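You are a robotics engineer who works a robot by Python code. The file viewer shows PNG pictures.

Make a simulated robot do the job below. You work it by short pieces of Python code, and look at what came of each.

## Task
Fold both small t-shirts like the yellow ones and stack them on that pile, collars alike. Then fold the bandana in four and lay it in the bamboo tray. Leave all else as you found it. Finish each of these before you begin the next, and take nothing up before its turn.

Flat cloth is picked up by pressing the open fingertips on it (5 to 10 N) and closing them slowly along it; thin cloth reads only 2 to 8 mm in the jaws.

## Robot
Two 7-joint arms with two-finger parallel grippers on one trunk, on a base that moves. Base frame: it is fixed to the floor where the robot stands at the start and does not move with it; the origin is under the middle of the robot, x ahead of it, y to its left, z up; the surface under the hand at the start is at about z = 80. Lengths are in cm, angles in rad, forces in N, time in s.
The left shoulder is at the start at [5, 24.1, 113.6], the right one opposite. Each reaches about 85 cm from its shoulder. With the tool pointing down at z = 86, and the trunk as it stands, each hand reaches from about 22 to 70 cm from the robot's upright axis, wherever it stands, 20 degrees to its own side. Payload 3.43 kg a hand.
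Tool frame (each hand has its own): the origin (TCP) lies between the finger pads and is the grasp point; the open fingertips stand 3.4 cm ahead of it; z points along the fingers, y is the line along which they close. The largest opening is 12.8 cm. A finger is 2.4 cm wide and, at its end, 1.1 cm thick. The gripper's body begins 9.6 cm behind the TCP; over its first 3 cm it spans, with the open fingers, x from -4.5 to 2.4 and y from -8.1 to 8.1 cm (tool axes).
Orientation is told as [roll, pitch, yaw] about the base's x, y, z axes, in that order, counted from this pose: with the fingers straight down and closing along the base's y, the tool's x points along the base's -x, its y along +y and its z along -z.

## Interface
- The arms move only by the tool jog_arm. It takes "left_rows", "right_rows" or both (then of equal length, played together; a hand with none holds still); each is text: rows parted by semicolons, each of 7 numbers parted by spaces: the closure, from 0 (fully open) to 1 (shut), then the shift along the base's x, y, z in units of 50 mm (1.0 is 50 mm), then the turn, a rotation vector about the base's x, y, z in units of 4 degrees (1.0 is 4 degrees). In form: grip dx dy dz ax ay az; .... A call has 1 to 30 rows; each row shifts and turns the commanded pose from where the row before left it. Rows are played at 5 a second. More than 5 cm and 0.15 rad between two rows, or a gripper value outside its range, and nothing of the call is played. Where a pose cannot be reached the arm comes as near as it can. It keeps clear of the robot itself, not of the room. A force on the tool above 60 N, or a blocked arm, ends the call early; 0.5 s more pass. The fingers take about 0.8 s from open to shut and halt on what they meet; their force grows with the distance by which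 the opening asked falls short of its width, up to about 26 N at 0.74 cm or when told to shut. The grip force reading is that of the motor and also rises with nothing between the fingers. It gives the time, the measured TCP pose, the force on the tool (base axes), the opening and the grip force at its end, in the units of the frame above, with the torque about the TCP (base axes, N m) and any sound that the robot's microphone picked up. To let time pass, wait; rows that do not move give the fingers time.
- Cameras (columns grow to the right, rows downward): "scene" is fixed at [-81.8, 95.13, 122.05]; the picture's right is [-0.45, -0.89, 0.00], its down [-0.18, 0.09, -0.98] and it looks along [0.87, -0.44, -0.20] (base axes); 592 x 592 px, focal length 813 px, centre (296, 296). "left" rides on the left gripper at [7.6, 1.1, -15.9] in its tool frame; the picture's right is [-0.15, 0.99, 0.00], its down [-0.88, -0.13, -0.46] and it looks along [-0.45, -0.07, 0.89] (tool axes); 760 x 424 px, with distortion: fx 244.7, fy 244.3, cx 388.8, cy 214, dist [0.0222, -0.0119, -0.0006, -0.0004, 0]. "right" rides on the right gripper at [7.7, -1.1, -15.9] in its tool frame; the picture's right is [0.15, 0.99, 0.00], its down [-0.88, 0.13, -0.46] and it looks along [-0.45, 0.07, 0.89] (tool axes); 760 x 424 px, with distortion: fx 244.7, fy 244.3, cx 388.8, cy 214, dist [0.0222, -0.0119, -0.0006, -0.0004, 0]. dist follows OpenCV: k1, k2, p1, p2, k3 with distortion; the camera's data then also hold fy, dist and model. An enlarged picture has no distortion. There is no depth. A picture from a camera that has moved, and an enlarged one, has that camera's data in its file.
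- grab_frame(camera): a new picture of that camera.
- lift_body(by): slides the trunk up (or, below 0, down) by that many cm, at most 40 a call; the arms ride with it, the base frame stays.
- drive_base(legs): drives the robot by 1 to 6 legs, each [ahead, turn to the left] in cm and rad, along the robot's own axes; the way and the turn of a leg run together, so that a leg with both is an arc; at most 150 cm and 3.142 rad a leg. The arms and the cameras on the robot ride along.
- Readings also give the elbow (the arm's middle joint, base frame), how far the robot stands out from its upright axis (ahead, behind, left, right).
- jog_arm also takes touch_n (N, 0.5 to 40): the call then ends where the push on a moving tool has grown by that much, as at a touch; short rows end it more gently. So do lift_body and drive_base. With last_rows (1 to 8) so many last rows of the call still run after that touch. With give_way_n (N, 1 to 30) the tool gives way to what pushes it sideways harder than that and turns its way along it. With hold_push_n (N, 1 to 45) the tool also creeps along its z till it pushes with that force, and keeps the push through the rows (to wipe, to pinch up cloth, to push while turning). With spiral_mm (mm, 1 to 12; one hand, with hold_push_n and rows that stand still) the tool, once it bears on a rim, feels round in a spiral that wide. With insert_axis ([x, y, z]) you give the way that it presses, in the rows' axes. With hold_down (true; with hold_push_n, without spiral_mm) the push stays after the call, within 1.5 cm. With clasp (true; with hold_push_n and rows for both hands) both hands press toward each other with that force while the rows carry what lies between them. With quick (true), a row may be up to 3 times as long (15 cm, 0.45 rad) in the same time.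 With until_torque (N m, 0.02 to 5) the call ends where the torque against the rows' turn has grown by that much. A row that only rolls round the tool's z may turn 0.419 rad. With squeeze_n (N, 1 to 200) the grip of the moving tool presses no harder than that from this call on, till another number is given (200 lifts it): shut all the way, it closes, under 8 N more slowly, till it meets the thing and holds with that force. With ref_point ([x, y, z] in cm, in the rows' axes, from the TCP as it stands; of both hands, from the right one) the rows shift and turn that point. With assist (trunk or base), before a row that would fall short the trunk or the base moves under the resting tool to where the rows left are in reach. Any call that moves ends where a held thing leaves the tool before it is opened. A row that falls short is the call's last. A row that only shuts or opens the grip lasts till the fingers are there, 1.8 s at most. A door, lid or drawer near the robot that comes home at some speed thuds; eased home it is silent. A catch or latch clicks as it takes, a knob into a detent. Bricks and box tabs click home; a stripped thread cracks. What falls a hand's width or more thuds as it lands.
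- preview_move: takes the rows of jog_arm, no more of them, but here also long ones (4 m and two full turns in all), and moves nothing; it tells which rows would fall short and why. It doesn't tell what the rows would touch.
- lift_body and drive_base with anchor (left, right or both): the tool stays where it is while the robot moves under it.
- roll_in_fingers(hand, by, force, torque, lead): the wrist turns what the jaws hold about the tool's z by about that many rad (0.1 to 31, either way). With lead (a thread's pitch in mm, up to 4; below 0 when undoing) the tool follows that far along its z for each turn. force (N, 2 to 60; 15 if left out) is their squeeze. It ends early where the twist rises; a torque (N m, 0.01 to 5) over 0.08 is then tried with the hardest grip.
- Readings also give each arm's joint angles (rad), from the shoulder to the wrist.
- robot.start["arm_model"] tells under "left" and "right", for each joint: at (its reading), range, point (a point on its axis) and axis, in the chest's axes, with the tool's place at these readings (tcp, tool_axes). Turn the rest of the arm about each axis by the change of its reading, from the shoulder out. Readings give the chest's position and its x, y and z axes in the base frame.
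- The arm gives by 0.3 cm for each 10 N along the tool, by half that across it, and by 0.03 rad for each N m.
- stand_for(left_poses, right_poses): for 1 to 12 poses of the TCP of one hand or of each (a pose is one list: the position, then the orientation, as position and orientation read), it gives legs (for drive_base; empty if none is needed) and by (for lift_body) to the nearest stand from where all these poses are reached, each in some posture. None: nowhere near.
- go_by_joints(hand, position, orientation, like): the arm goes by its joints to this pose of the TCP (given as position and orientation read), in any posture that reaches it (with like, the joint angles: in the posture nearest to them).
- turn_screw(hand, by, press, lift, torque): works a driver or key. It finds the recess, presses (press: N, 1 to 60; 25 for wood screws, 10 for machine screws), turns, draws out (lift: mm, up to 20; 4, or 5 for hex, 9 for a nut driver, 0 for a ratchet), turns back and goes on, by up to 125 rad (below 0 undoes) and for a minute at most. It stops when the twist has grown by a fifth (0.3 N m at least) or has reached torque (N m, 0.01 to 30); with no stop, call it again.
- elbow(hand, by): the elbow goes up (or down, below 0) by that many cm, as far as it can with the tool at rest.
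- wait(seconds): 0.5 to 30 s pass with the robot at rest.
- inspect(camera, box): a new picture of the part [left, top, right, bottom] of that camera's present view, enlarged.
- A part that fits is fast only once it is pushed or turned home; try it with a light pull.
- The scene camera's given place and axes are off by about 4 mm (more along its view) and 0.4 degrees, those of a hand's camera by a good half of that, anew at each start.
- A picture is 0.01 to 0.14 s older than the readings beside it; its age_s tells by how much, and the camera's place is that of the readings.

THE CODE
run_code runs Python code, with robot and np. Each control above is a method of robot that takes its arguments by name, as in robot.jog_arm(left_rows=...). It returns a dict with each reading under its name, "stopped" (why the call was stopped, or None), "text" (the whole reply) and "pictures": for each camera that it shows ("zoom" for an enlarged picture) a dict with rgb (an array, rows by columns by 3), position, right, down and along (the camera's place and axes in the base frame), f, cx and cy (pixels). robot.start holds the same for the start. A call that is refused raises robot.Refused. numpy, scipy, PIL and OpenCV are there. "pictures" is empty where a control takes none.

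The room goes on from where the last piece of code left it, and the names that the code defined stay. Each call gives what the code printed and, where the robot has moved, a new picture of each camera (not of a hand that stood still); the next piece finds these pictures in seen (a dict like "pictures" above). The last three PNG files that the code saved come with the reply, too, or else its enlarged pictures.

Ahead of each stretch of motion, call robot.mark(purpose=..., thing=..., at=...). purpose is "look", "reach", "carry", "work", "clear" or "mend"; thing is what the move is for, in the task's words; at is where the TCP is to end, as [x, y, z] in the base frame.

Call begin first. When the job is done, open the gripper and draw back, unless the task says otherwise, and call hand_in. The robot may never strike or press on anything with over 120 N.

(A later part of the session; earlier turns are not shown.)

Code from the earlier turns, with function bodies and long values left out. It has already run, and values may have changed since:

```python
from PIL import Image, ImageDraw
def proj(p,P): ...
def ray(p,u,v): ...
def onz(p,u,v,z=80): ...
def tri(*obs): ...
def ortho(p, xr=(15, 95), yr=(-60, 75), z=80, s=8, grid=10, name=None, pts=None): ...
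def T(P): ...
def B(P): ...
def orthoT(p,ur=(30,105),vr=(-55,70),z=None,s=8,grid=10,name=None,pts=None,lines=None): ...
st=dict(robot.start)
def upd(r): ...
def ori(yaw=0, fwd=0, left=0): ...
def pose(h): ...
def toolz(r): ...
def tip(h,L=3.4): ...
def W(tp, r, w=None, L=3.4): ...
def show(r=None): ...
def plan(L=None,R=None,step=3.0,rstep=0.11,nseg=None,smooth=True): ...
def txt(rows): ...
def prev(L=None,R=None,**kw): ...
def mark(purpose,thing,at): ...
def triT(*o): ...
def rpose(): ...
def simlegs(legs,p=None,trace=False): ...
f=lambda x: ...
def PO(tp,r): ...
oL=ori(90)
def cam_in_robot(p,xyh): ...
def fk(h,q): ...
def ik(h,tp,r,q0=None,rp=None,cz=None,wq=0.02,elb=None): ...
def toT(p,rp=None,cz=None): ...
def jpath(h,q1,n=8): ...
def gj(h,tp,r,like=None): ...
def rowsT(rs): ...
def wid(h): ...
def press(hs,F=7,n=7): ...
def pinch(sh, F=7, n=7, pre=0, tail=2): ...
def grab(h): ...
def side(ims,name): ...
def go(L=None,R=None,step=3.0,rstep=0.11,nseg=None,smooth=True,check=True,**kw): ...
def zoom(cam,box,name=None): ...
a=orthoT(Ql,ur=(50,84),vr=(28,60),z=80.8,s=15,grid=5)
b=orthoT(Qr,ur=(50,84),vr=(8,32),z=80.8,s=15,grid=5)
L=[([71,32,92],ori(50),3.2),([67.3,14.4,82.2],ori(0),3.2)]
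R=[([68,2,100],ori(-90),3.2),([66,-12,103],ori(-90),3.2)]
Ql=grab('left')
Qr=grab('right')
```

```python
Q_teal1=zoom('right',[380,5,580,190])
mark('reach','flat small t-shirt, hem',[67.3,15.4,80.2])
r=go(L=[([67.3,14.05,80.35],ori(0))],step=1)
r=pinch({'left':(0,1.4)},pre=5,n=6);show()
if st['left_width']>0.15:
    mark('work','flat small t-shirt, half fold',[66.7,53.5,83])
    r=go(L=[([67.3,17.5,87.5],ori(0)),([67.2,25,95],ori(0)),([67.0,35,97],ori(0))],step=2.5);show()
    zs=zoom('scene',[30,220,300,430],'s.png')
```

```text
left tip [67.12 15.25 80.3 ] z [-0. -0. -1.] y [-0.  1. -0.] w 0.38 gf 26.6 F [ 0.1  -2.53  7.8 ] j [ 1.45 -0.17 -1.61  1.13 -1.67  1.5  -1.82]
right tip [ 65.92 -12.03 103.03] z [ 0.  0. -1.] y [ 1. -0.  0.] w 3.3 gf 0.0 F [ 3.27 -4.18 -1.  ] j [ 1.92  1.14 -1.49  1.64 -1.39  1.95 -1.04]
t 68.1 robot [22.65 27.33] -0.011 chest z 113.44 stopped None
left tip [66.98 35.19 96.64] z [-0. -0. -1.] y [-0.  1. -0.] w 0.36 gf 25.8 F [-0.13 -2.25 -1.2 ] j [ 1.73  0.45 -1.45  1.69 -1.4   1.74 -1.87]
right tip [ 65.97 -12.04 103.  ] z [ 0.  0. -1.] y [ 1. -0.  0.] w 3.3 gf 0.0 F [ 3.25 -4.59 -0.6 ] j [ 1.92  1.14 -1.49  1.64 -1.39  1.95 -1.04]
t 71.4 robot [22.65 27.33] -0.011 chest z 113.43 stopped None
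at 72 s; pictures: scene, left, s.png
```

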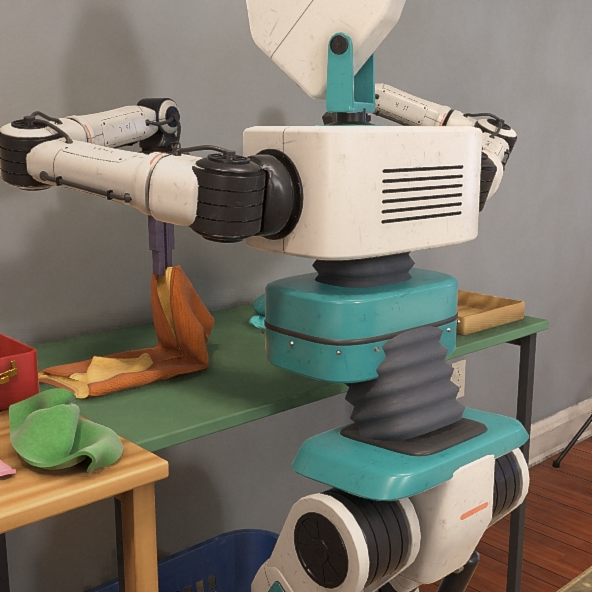

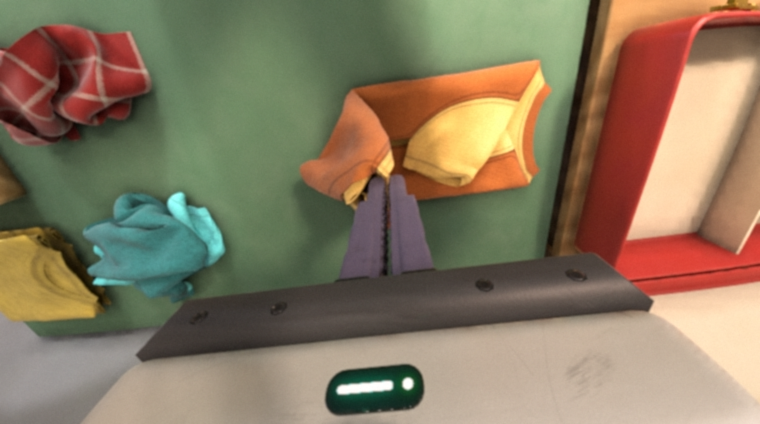

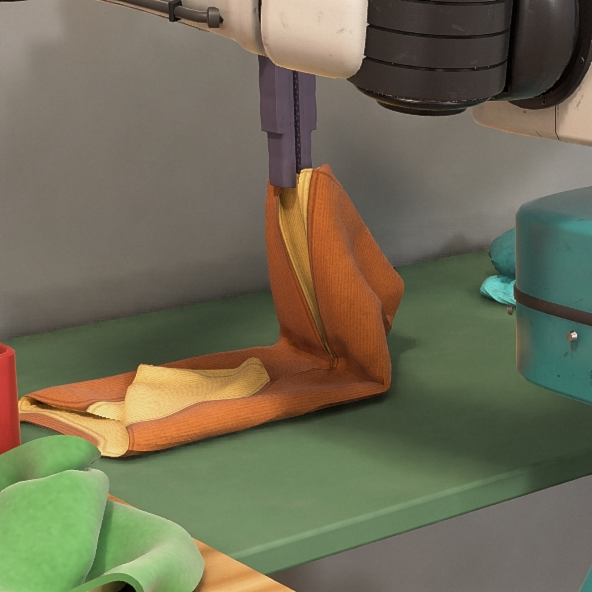

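```python
zl=zoom('left',[270,40,570,240],'l.png')
zs=zoom('scene',[110,240,250,380],'s.png')
Qr=grab('right');Image.fromarray(Qr['rgb']).save('r.png')
```

```text
at 72 s; pictures: l.png, s.png, r.png
```

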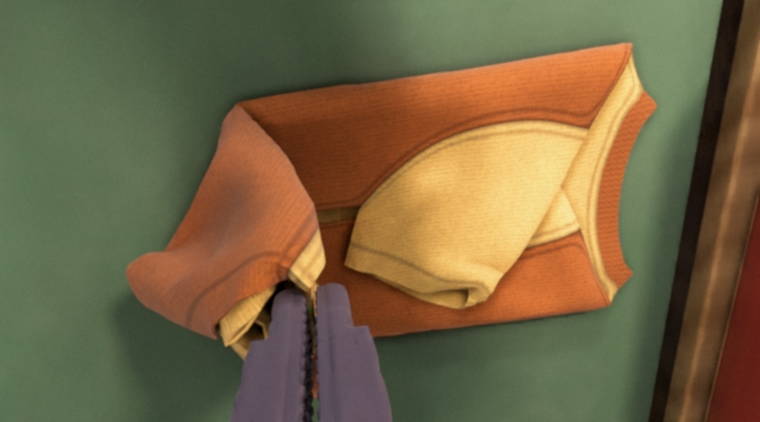

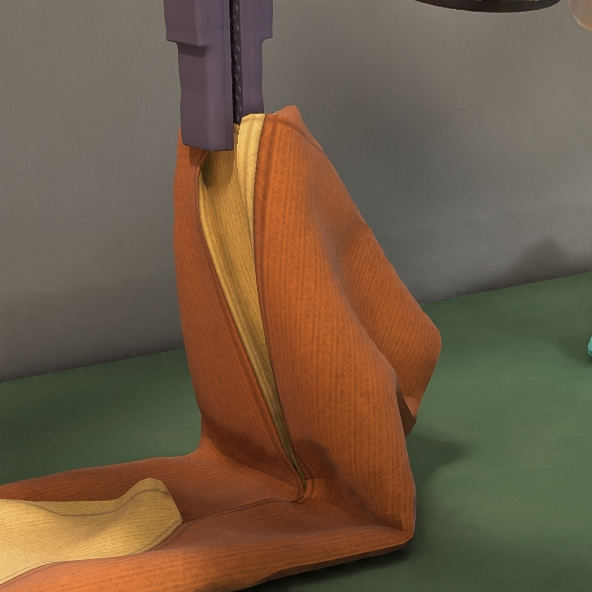

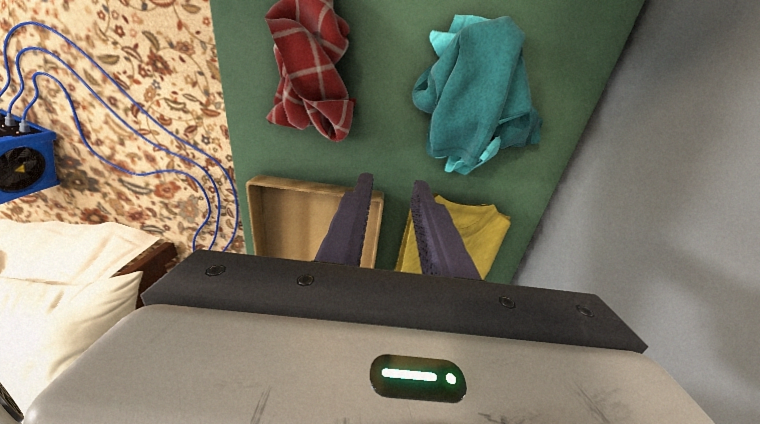

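```python
r=go(L=[([66.9,44,94.5],ori(0)),([66.8,50.5,89],ori(0)),([66.8,53.3,83.6],ori(0))],step=2.5);show()
zl=zoom('left',[120,40,480,280],'l.png')
zs=zoom('scene',[25,280,225,430],'s.png')
```

```text
left tip [66.85 53.3  83.64] z [ 0.01  0.01 -1.  ] y [0.   1.   0.01] w 0.36 gf 26.0 F [ 0.45 -0.24 -0.2 ] j [ 1.5   0.98 -1.57  1.9  -1.64  1.53 -2.22]
right tip [ 65.99 -12.04 103.09] z [ 0.  0. -1.] y [ 1. -0.  0.] w 3.3 gf 0.0 F [ 2.89 -4.38 -1.3 ] j [ 1.92  1.14 -1.49  1.64 -1.39  1.95 -1.04]
t 74.6 robot [22.65 27.33] -0.011 chest z 113.41 stopped None
at 75 s; pictures: scene, left, l.png, s.png
```

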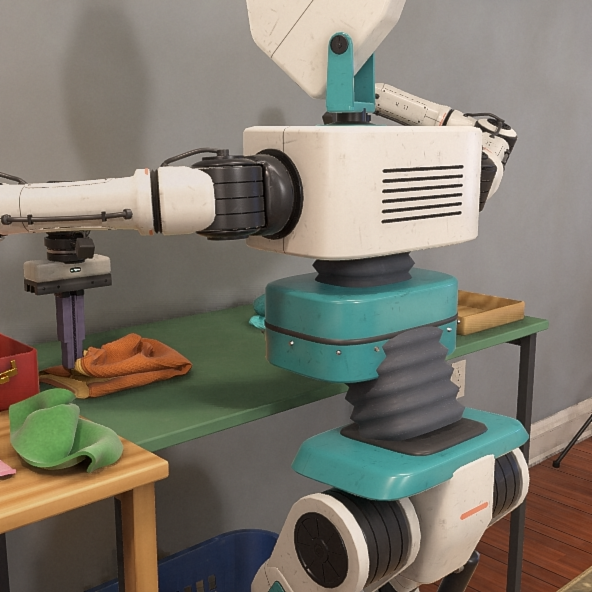

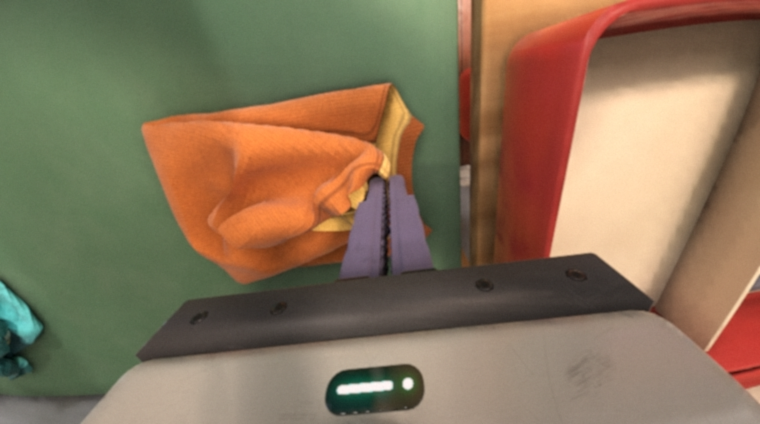

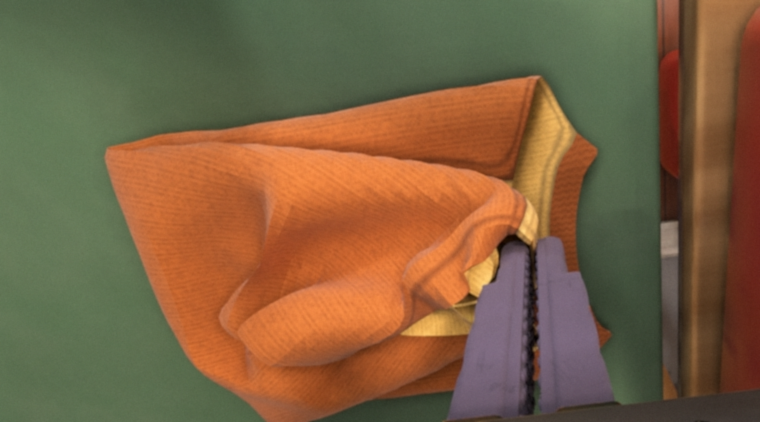

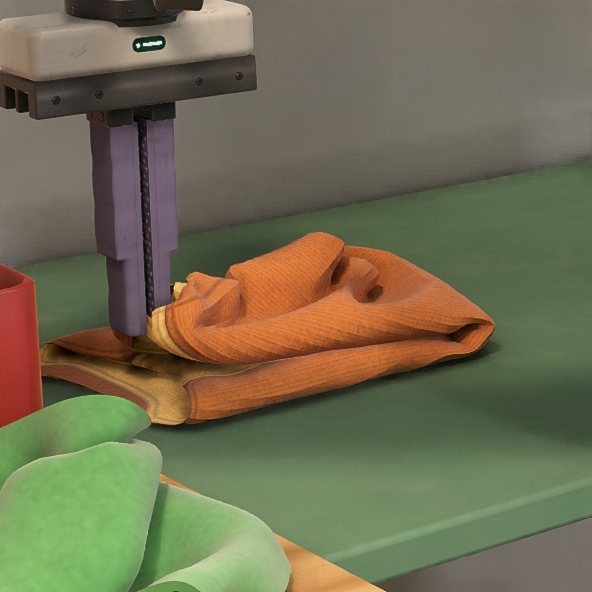

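```python
mark('clear','flat small t-shirt, half fold',[66,47,91])
r=go(L=[([66.8,53.5,82.2],None,0),([66.8,54.2,82.4],None,2.2),([66.8,55.8,82.8],None,2.2),([66.8,54.5,89],None,3),([67,47,92],None,7)],nseg=[1,4,2,0,0]);show()
Qa=zoom('left',[230,50,540,250],'l.png')
Qs=zoom('scene',[25,290,205,430],'s.png')
```

```text
left tip [66.99 46.98 92.  ] z [ 0.    0.01 -1.  ] y [0.   1.   0.01] w 6.97 gf 0.1 F [ 0.47  1.63 -0.5 ] j [ 1.65  0.8  -1.49  1.86 -1.48  1.7  -2.07]
right tip [ 65.97 -12.01 103.03] z [-0. -0. -1.] y [ 1. -0.  0.] w 3.3 gf 0.2 F [ 1.96 -4.73 -0.7 ] j [ 1.92  1.14 -1.49  1.64 -1.39  1.95 -1.04]
t 77.8 robot [22.65 27.33] -0.011 chest z 113.37 stopped None
at 78 s; pictures: scene, left, l.png, s.png
```

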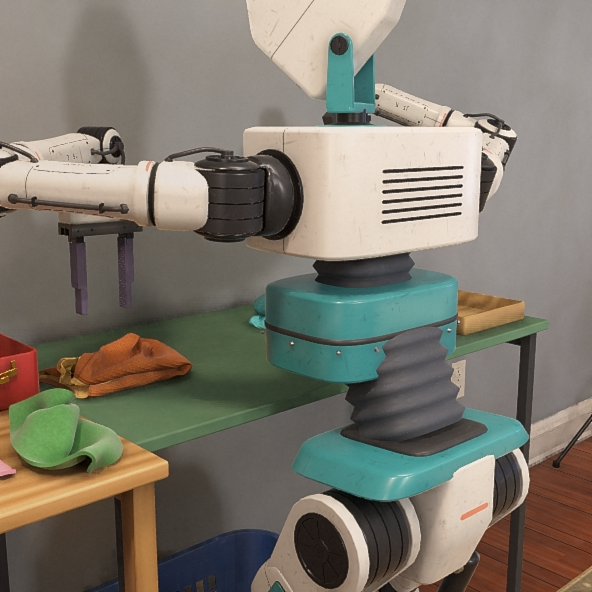

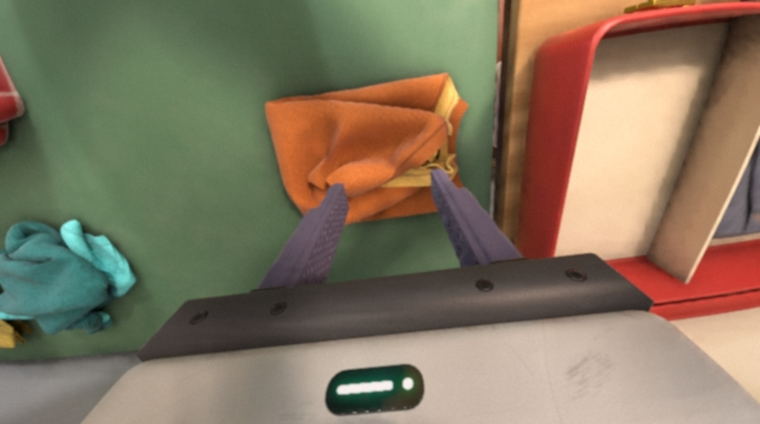

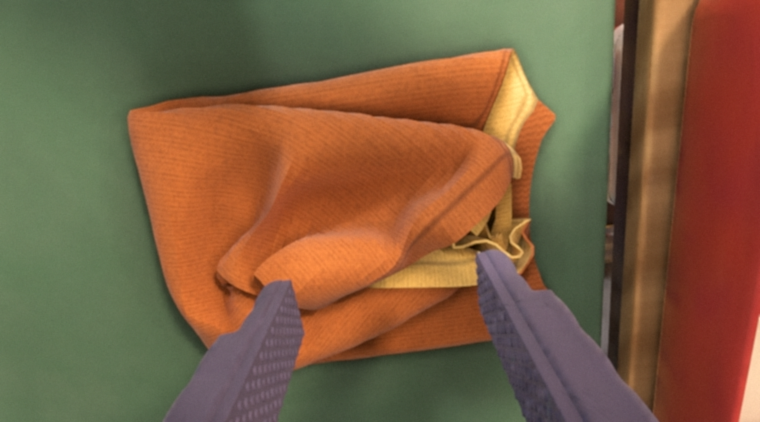

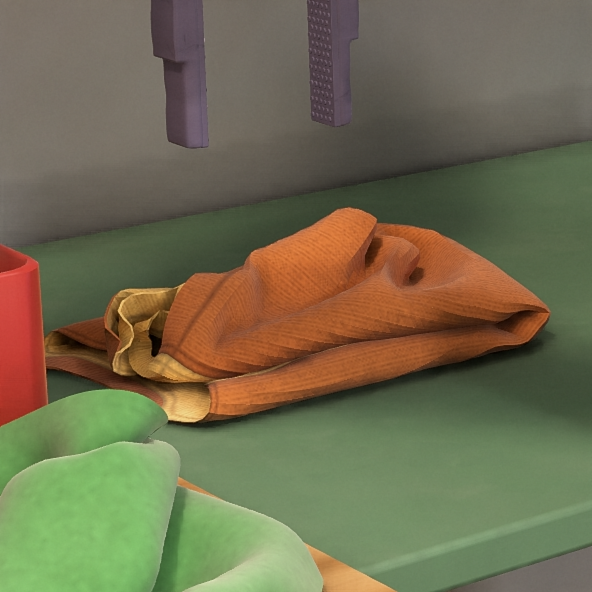

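```python
Qa2=zoom('left',[370,90,480,200],'l.png')
Qs2=zoom('scene',[45,325,145,400],'s.png')
orthoT(Qa,ur=(55,80),vr=(30,60),z=82.5,s=26,grid=5,name='o.png')
```

```text
at 78 s; pictures: l.png, s.png, o.png
```

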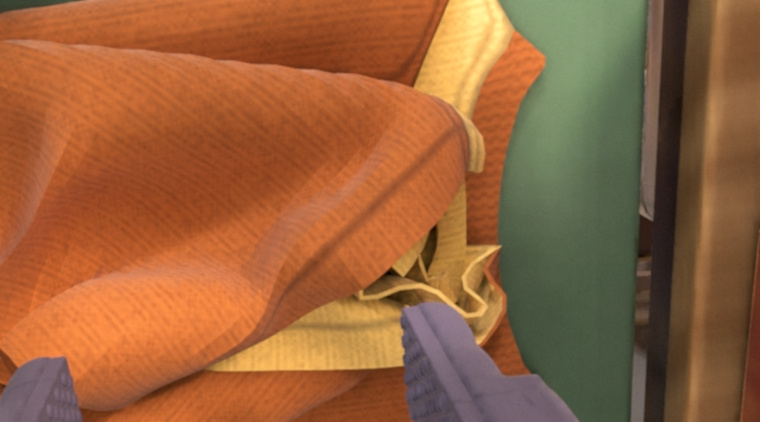

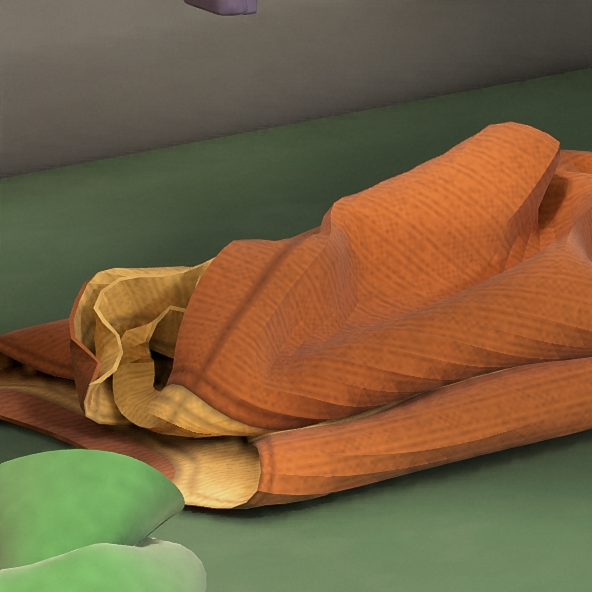

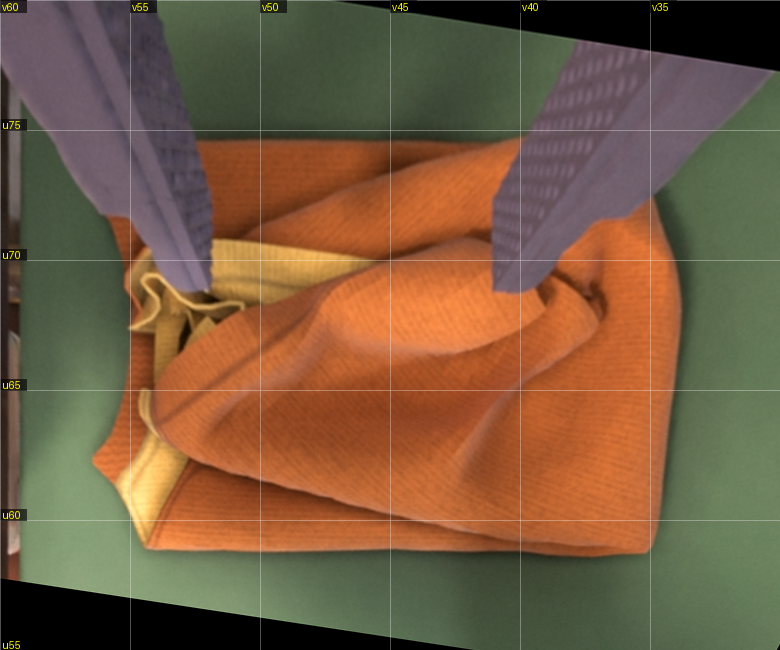

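```python
def epi(p1,uv,p2,zs=(80.5,81.5,82.5,83.5,84.5,85.5,86.5)):
    for z in zs:
        X=onz(p1,*uv,z);print('  z',z,T(X)[:2],proj(p2,X).round(0))
print('seam corner',triT((Qs2,172,385),(Qa2,468,125)))
print('collar tip',triT((Qs2,175,478),(Qa2,545,62)))
print('crease corner');epi(Qs2,(232,243),Qa2)
print('ridge2');epi(Qs2,(338,202),Qa2)
print('top');epi(Qs2,(510,124),Qa2)
```

```text
seam corner (array([63.8 , 54.44, 82.79]), [0.34, 0.34])
collar tip (array([62.15, 56.31, 81.18]), [0.55, 0.55])
crease corner
  z 80.5 [83.51 42.35] [188. 671.]
  z 81.5 [80.25 44.08] [217. 615.]
  z 82.5 [76.99 45.81] [249. 552.]
  z 83.5 [73.73 47.54] [287. 478.]
  z 84.5 [70.47 49.27] [330. 392.]
  z 85.5 [67.2 51. ] [383. 289.]
  z 86.5 [63.94 52.72] [445. 165.]
ridge2
  z 80.5 [85.64 37.34] [ 81. 725.]
  z 81.5 [82.33 39.19] [104. 674.]
  z 82.5 [79.02 41.04] [130. 615.]
  z 83.5 [75.7  42.89] [160. 547.]
  z 84.5 [72.39 44.73] [195. 468.]
  z 85.5 [69.08 46.58] [237. 374.]
  z 86.5 [65.76 48.43] [287. 261.]
top
  z 80.5 [90.8  27.62] [-102.  837.]
  z 81.5 [87.36 29.7 ] [-88. 794.]
  z 82.5 [83.92 31.78] [-72. 744.]
  z 83.5 [80.48 33.87] [-53. 687.]
  z 84.5 [77.05 35.95] [-31. 621.]
  z 85.5 [73.61 38.03] [ -6. 544.]
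  z 86.5 [70.17 40.12] [ 24. 453.]
at 78 s; pictures: none, as the robot has not moved
```

```python
mark('mend','flat small t-shirt, near hem corner',[67.6,49.6,84.1])
r=go(L=[([67.6,49.6,88],oL,4.4),([67.6,49.6,84.1],oL,4.4)],step=2,rstep=0.14)
zl=zoom('left',[280,90,500,250],'l0.png')
r=pinch({'left':(0,0)},F=None,n=5);show()
if st['left_width']>0.15:
    r=go(L=[([65.5,50.3,87],ori(90,4)),([61.5,52.2,86.5],ori(90,10))],step=1.8);show()
    zl=zoom('left',[200,10,560,260],'l.png')
    zs=zoom('scene',[25,290,205,430],'s.png')
```

```text
left tip [67.56 49.63 84.07] z [ 0.  0. -1.] y [-1. -0. -0.] w 0.29 gf 19.7 F [-0.37 -2.7   0.7 ] j [ 1.51  0.88 -1.57  1.86 -1.63  1.54 -0.57]
right tip [ 65.96 -12.02 103.01] z [ 0.  0. -1.] y [ 1. -0.  0.] w 3.3 gf 0.1 F [ 3.29 -5.54 -1.2 ] j [ 1.92  1.14 -1.49  1.64 -1.39  1.95 -1.04]
t 84.1 robot [22.65 27.33] -0.011 chest z 113.52 stopped None
left tip [61.52 52.17 86.5 ] z [ 0.17  0.   -0.99] y [-0.99  0.   -0.17] w 0.27 gf 18.9 F [ 0.96 -2.78  0.4 ] j [ 1.55  1.15 -1.57  2.29 -1.74  1.5  -0.42]
right tip [ 65.98 -12.03 103.  ] z [ 0.  0. -1.] y [ 1. -0.  0.] w 3.3 gf 0.0 F [ 2.85 -4.89 -1.  ] j [ 1.92  1.14 -1.49  1.64 -1.39  1.95 -1.04]
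t 85.8 robot [22.65 27.33] -0.011 chest z 113.5 stopped None
at 86 s; pictures: scene, left, l0.png, l.png, s.png
```

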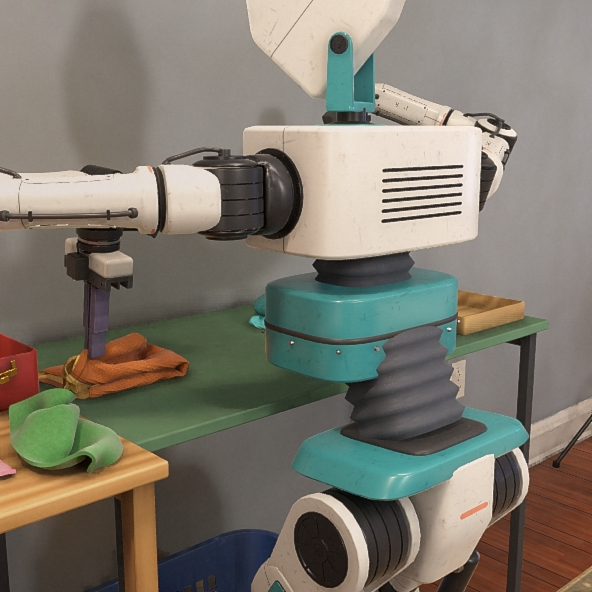

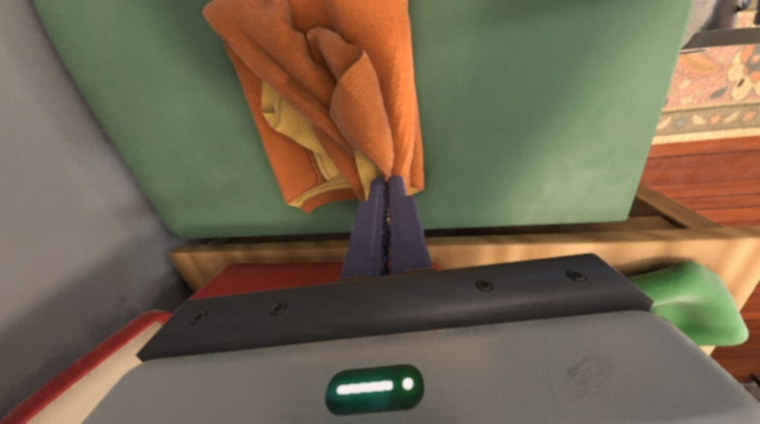

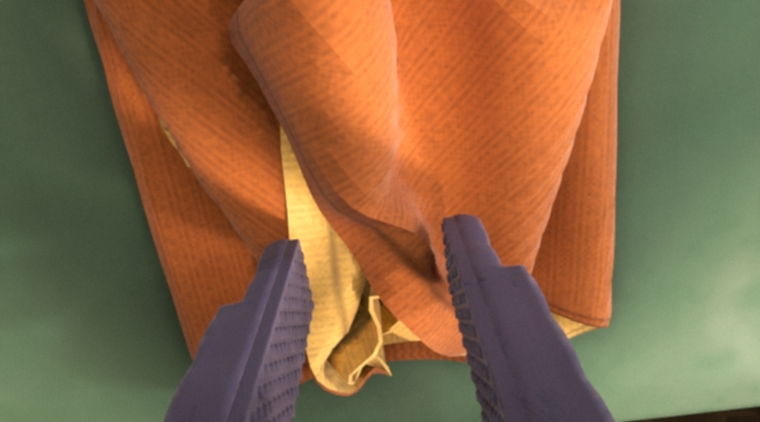

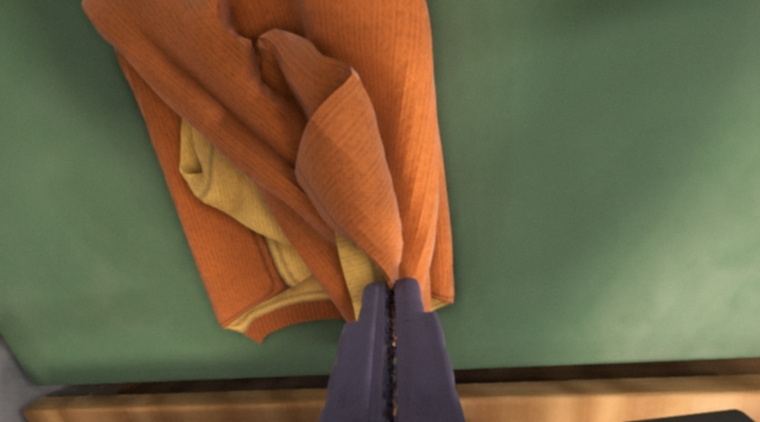

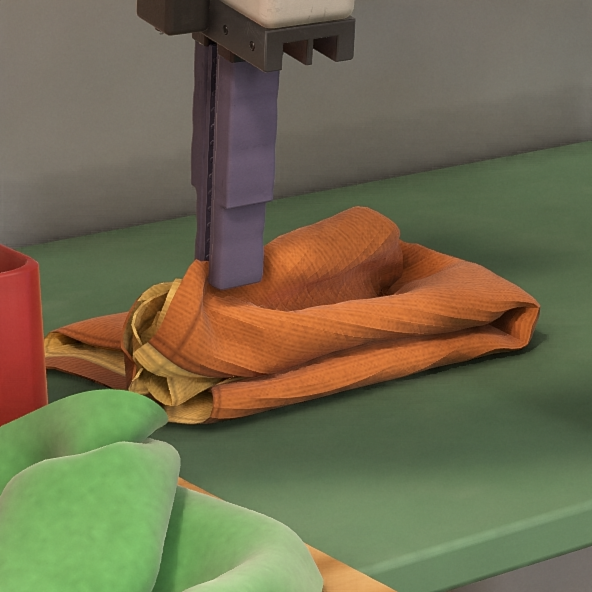

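```python
mark('mend','flat small t-shirt, open the half fold',[56,16,83])
r=go(L=[([60,46,95],ori(80,5)),([58.5,34,99],ori(70,0))],step=2.8);show()
zl=zoom('left',[200,10,560,260],'l.png')
zs=zoom('scene',[25,230,265,430],'s.png')
```

```text
left tip [58.52 34.03 98.98] z [-0.  0. -1.] y [-0.94  0.34  0.  ] w 0.27 gf 18.6 F [-0.02 -1.14 -0.5 ] j [ 1.8   0.47 -1.4   1.96 -1.27  1.74 -0.38]
right tip [ 65.98 -12.01 103.01] z [-0. -0. -1.] y [ 1. -0.  0.] w 3.3 gf 0.0 F [ 2.31 -4.94 -0.7 ] j [ 1.92  1.14 -1.49  1.64 -1.39  1.95 -1.04]
t 88.1 robot [22.65 27.33] -0.011 chest z 113.49 stopped None
at 89 s; pictures: scene, left, l.png, s.png
```

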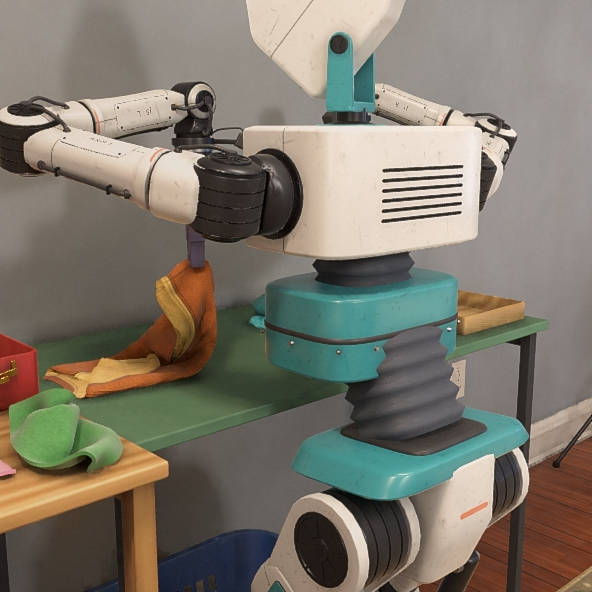

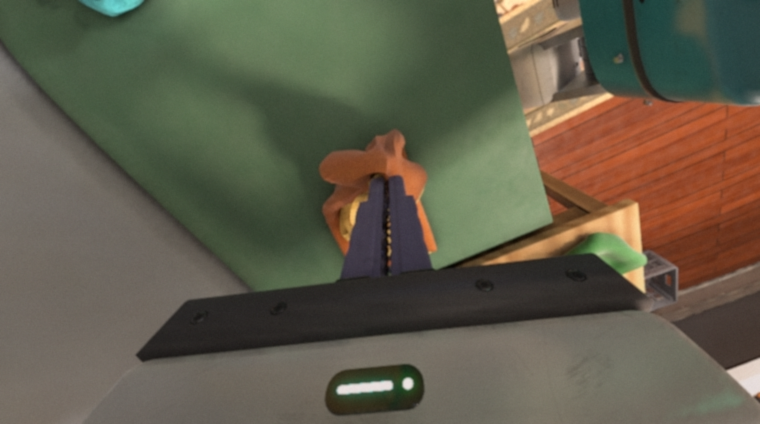

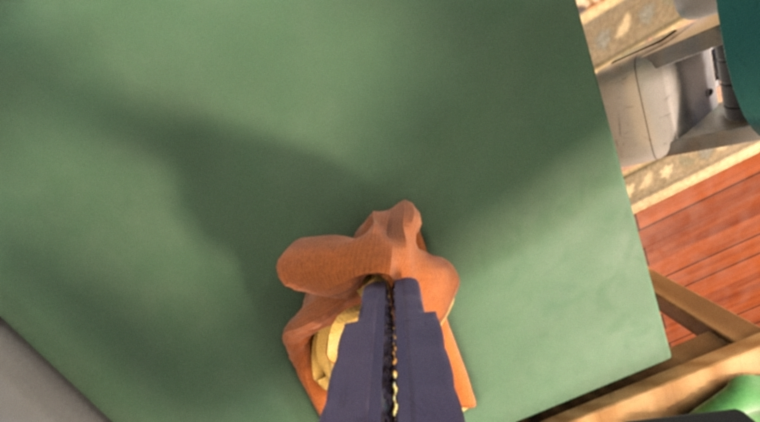

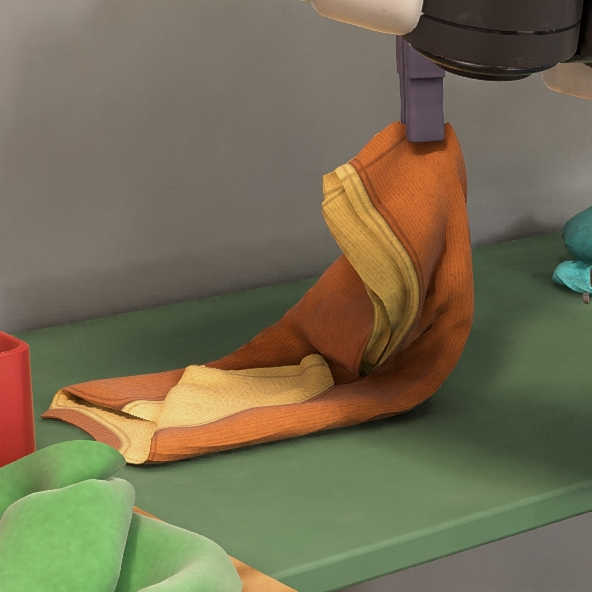

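```python
r=go(L=[([59.5,23,94],ori(35)),([60.5,16,87.5],ori(5)),([60.5,13.5,83.5],ori(0))],step=2.5);show()
zl=zoom('left',[300,40,760,300],'l.png')
zs=zoom('scene',[25,260,275,430],'s.png')
```

```text
left tip [60.54 13.5  83.51] z [ 0. -0. -1.] y [-0.  1. -0.] w 0.27 gf 19.3 F [-1.32  0.49  0.4 ] j [ 1.52 -0.18 -1.62  1.36 -1.61  1.52 -1.58]
right tip [ 65.97 -12.   103.02] z [-0. -0. -1.] y [ 1. -0.  0.] w 3.3 gf 0.1 F [ 3.08 -5.16 -1.5 ] j [ 1.92  1.14 -1.49  1.64 -1.39  1.95 -1.04]
t 92.1 robot [22.65 27.33] -0.011 chest z 113.5 stopped None
at 92 s; pictures: scene, left, l.png, s.png
```

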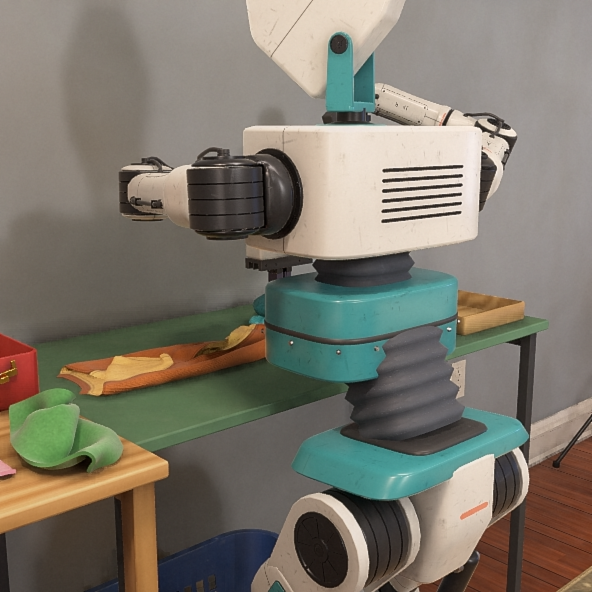

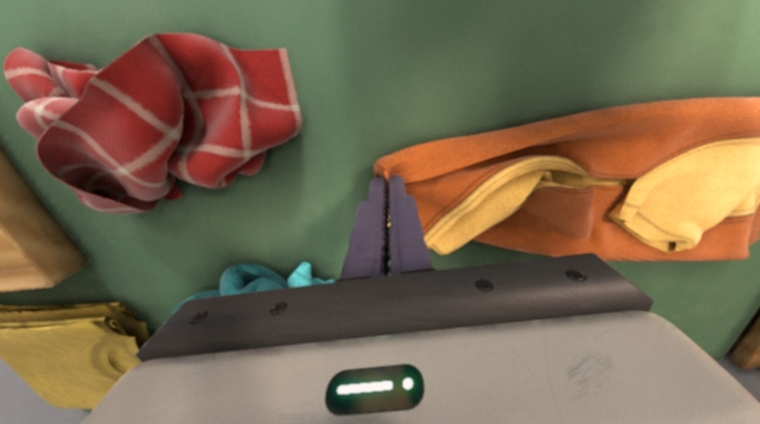

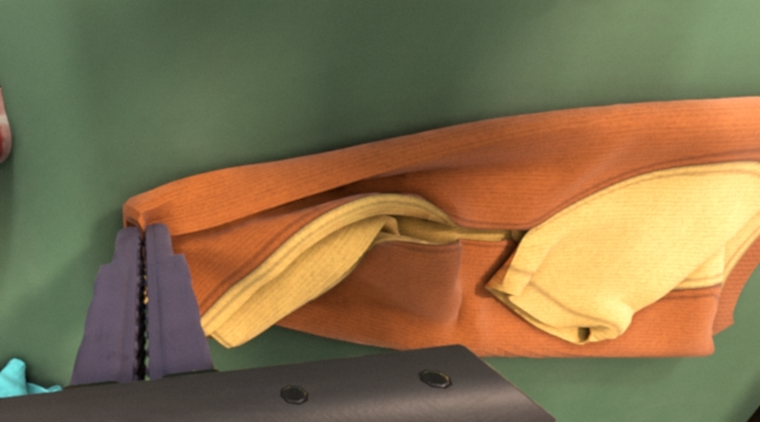

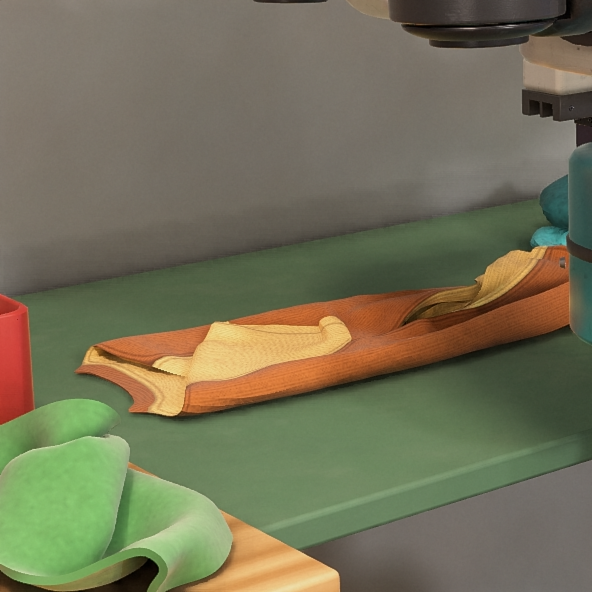

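```python
mark('mend','flat small t-shirt, far hem corner',[77,12,92])
r=go(R=[([75,0,99],ori(-140),4),([77,12,92],ori(-180),5)],rstep=0.14);show()
zr=zoom('right',[170,40,510,260],'r.png')
```

```text
left tip [60.51 13.5  83.52] z [ 0. -0. -1.] y [-0.01  1.   -0.  ] w 0.27 gf 18.4 F [-0.86  0.25 -0.8 ] j [ 1.52 -0.18 -1.62  1.36 -1.61  1.52 -1.58]
right tip [77.01 12.05 91.93] z [-0. -0. -1.] y [-0. -1.  0.] w 5.0 gf 0.0 F [ 3.82 -6.21 -1.3 ] j [ 1.71  0.46 -1.62  1.32 -1.45  1.61  0.85]
t 95.1 robot [22.65 27.33] -0.011 chest z 113.53 stopped None
at 95 s; pictures: scene, right, r.png
```

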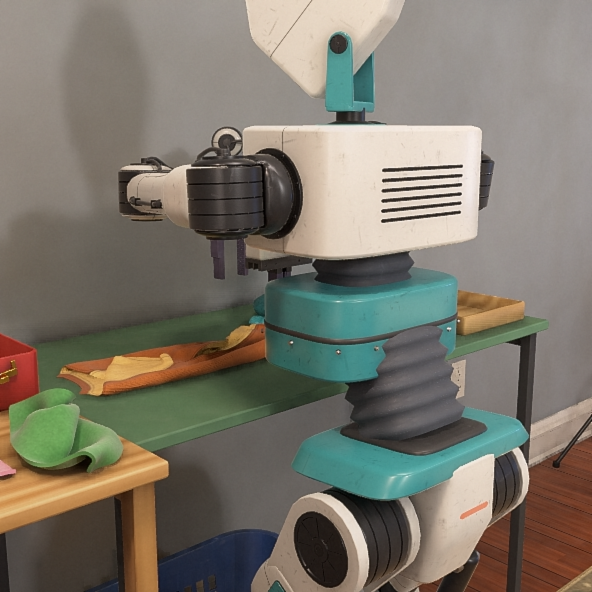

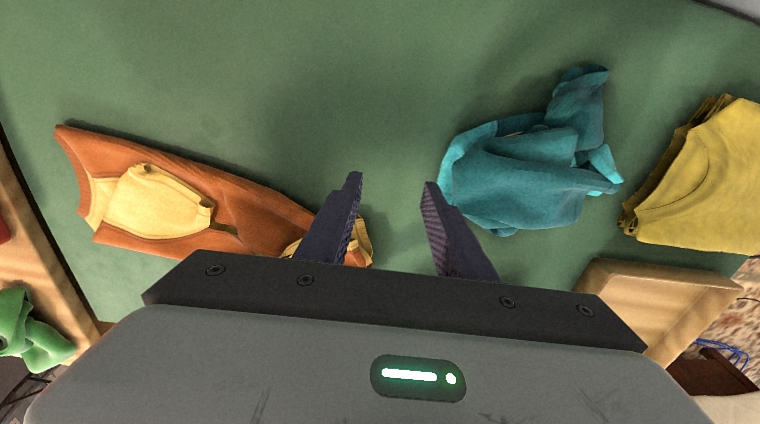

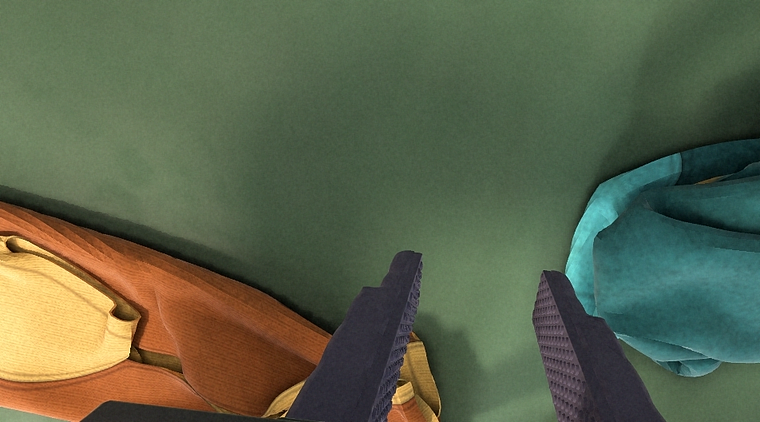

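```python
r=go(R=[([73,16,87.5],ori(-180,-20),8)],rstep=0.14);show()
zr=zoom('right',[270,120,500,260],'r.png')
Qr=grab('right');Ql=grab('left')
```

```text
left tip [60.5  13.5  83.53] z [ 0. -0. -1.] y [-0.01  1.   -0.  ] w 0.27 gf 18.9 F [-0.18  0.47 -0.8 ] j [ 1.52 -0.18 -1.62  1.36 -1.61  1.52 -1.58]
right tip [72.9  15.97 87.56] z [-0.34  0.   -0.94] y [-0. -1. -0.] w 7.98 gf 0.2 F [ 3.54 -7.9  -2.2 ] j [ 1.59  0.22 -1.64  0.94 -1.29  1.8   0.73]
t 96.1 robot [22.65 27.33] -0.011 chest z 113.53 stopped None
at 96 s; pictures: scene, right, r.png
```

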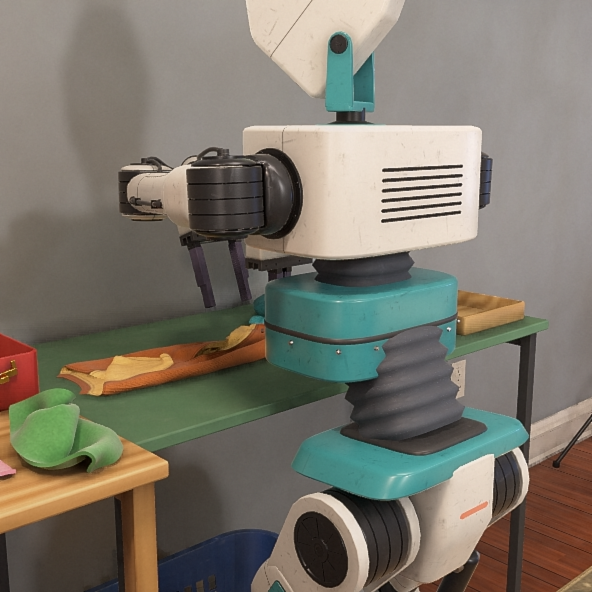

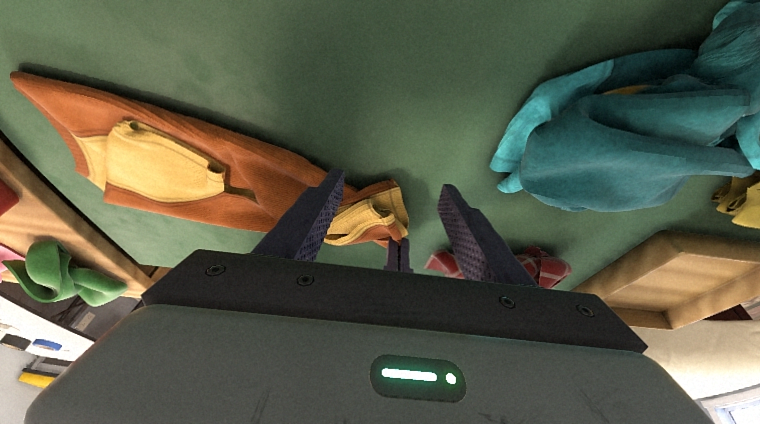

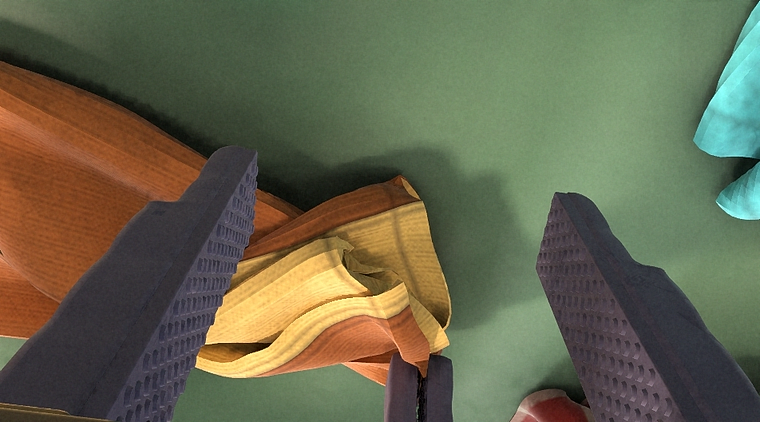

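```python
zr2=zoom('right',[330,165,430,255],'r.png')
for nm,uv in dict(corner=(402,178),seamin=(420,200),hem=(448,325),side=(300,215)).items():print(nm,[T(onz(zr,*uv,z))[:2] for z in (80.3,81.3)])
print('upper far tip',triT((zr,340,240),(zl,228,347)),'near seam corner',triT((zr,405,285),(zl,203,322)))
orthoT(zr,ur=(55,80),vr=(6,30),z=80.8,s=24,grid=2,name='o.png')
Qs=zoom('scene',[180,300,290,380],'s.png')
```

```text
corner [array([68.3 , 15.28]), array([69.1 , 15.36])]
seamin [array([67.31, 14.39]), array([68.15, 14.51])]
hem [array([59.78, 11.75]), array([60.95, 11.98])]
side [array([65.59, 19.19]), array([66.51, 19.1 ])]
upper far tip (array([67.66, 17.48, 83.62]), [0.12, 0.12]) near seam corner (array([65.67, 15.42, 83.65]), [0.78, 0.78])
at 96 s; pictures: r.png, o.png, s.png
```

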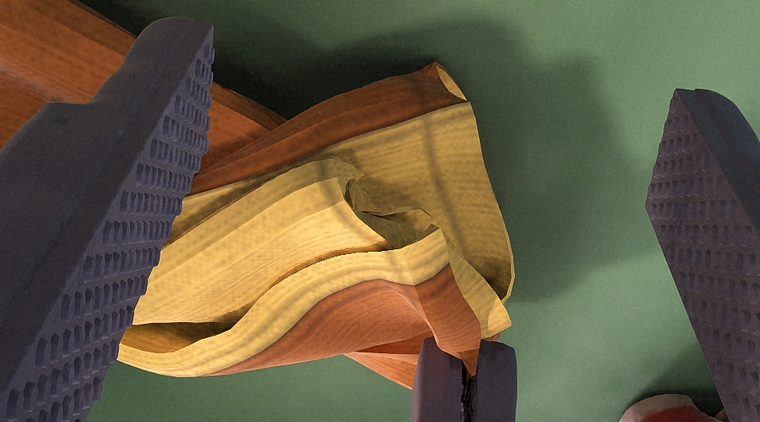

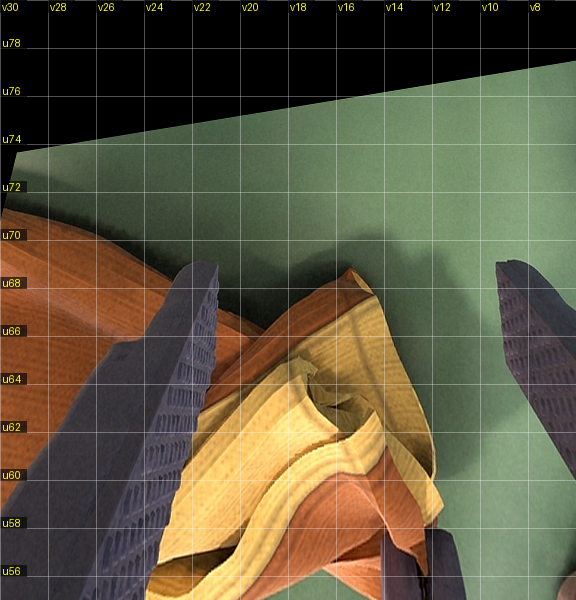

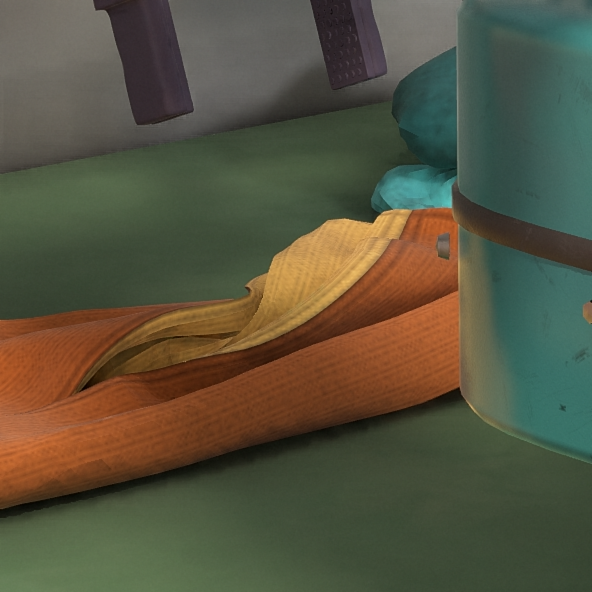

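```python
mark('mend','flat small t-shirt, far hem corner',[67.6,15.8,80.4])
r=go(L=[([58,13.2,83.5],None),([57.5,13.2,83.2],None)],R=[([69.8,15.8,84.5],ori(-180,-14),4.6),([68.6,15.8,82.6],ori(-180,-12),4.4)],step=2);show()
zr=zoom('right',[300,120,480,250],'r.png')
orthoT(zr,ur=(58,78),vr=(8,26),z=80.6,s=24,grid=2,name='o.png')
```

```text
left tip [57.53 13.16 83.19] z [ 0. -0. -1.] y [-0.01  1.   -0.  ] w 0.27 gf 18.9 F [ 1.1   0.93 -0.5 ] j [ 1.52 -0.19 -1.63  1.45 -1.62  1.51 -1.49]
right tip [68.64 15.81 82.6 ] z [-0.21  0.   -0.98] y [ 0. -1. -0.] w 4.54 gf 0.0 F [ 4.42 -6.28 -0.7 ] j [ 1.54  0.43 -1.67  1.43 -1.41  1.57  0.98]
t 97.6 robot [22.65 27.33] -0.011 chest z 113.53 stopped None
at 98 s; pictures: scene, right, left, r.png, o.png
```

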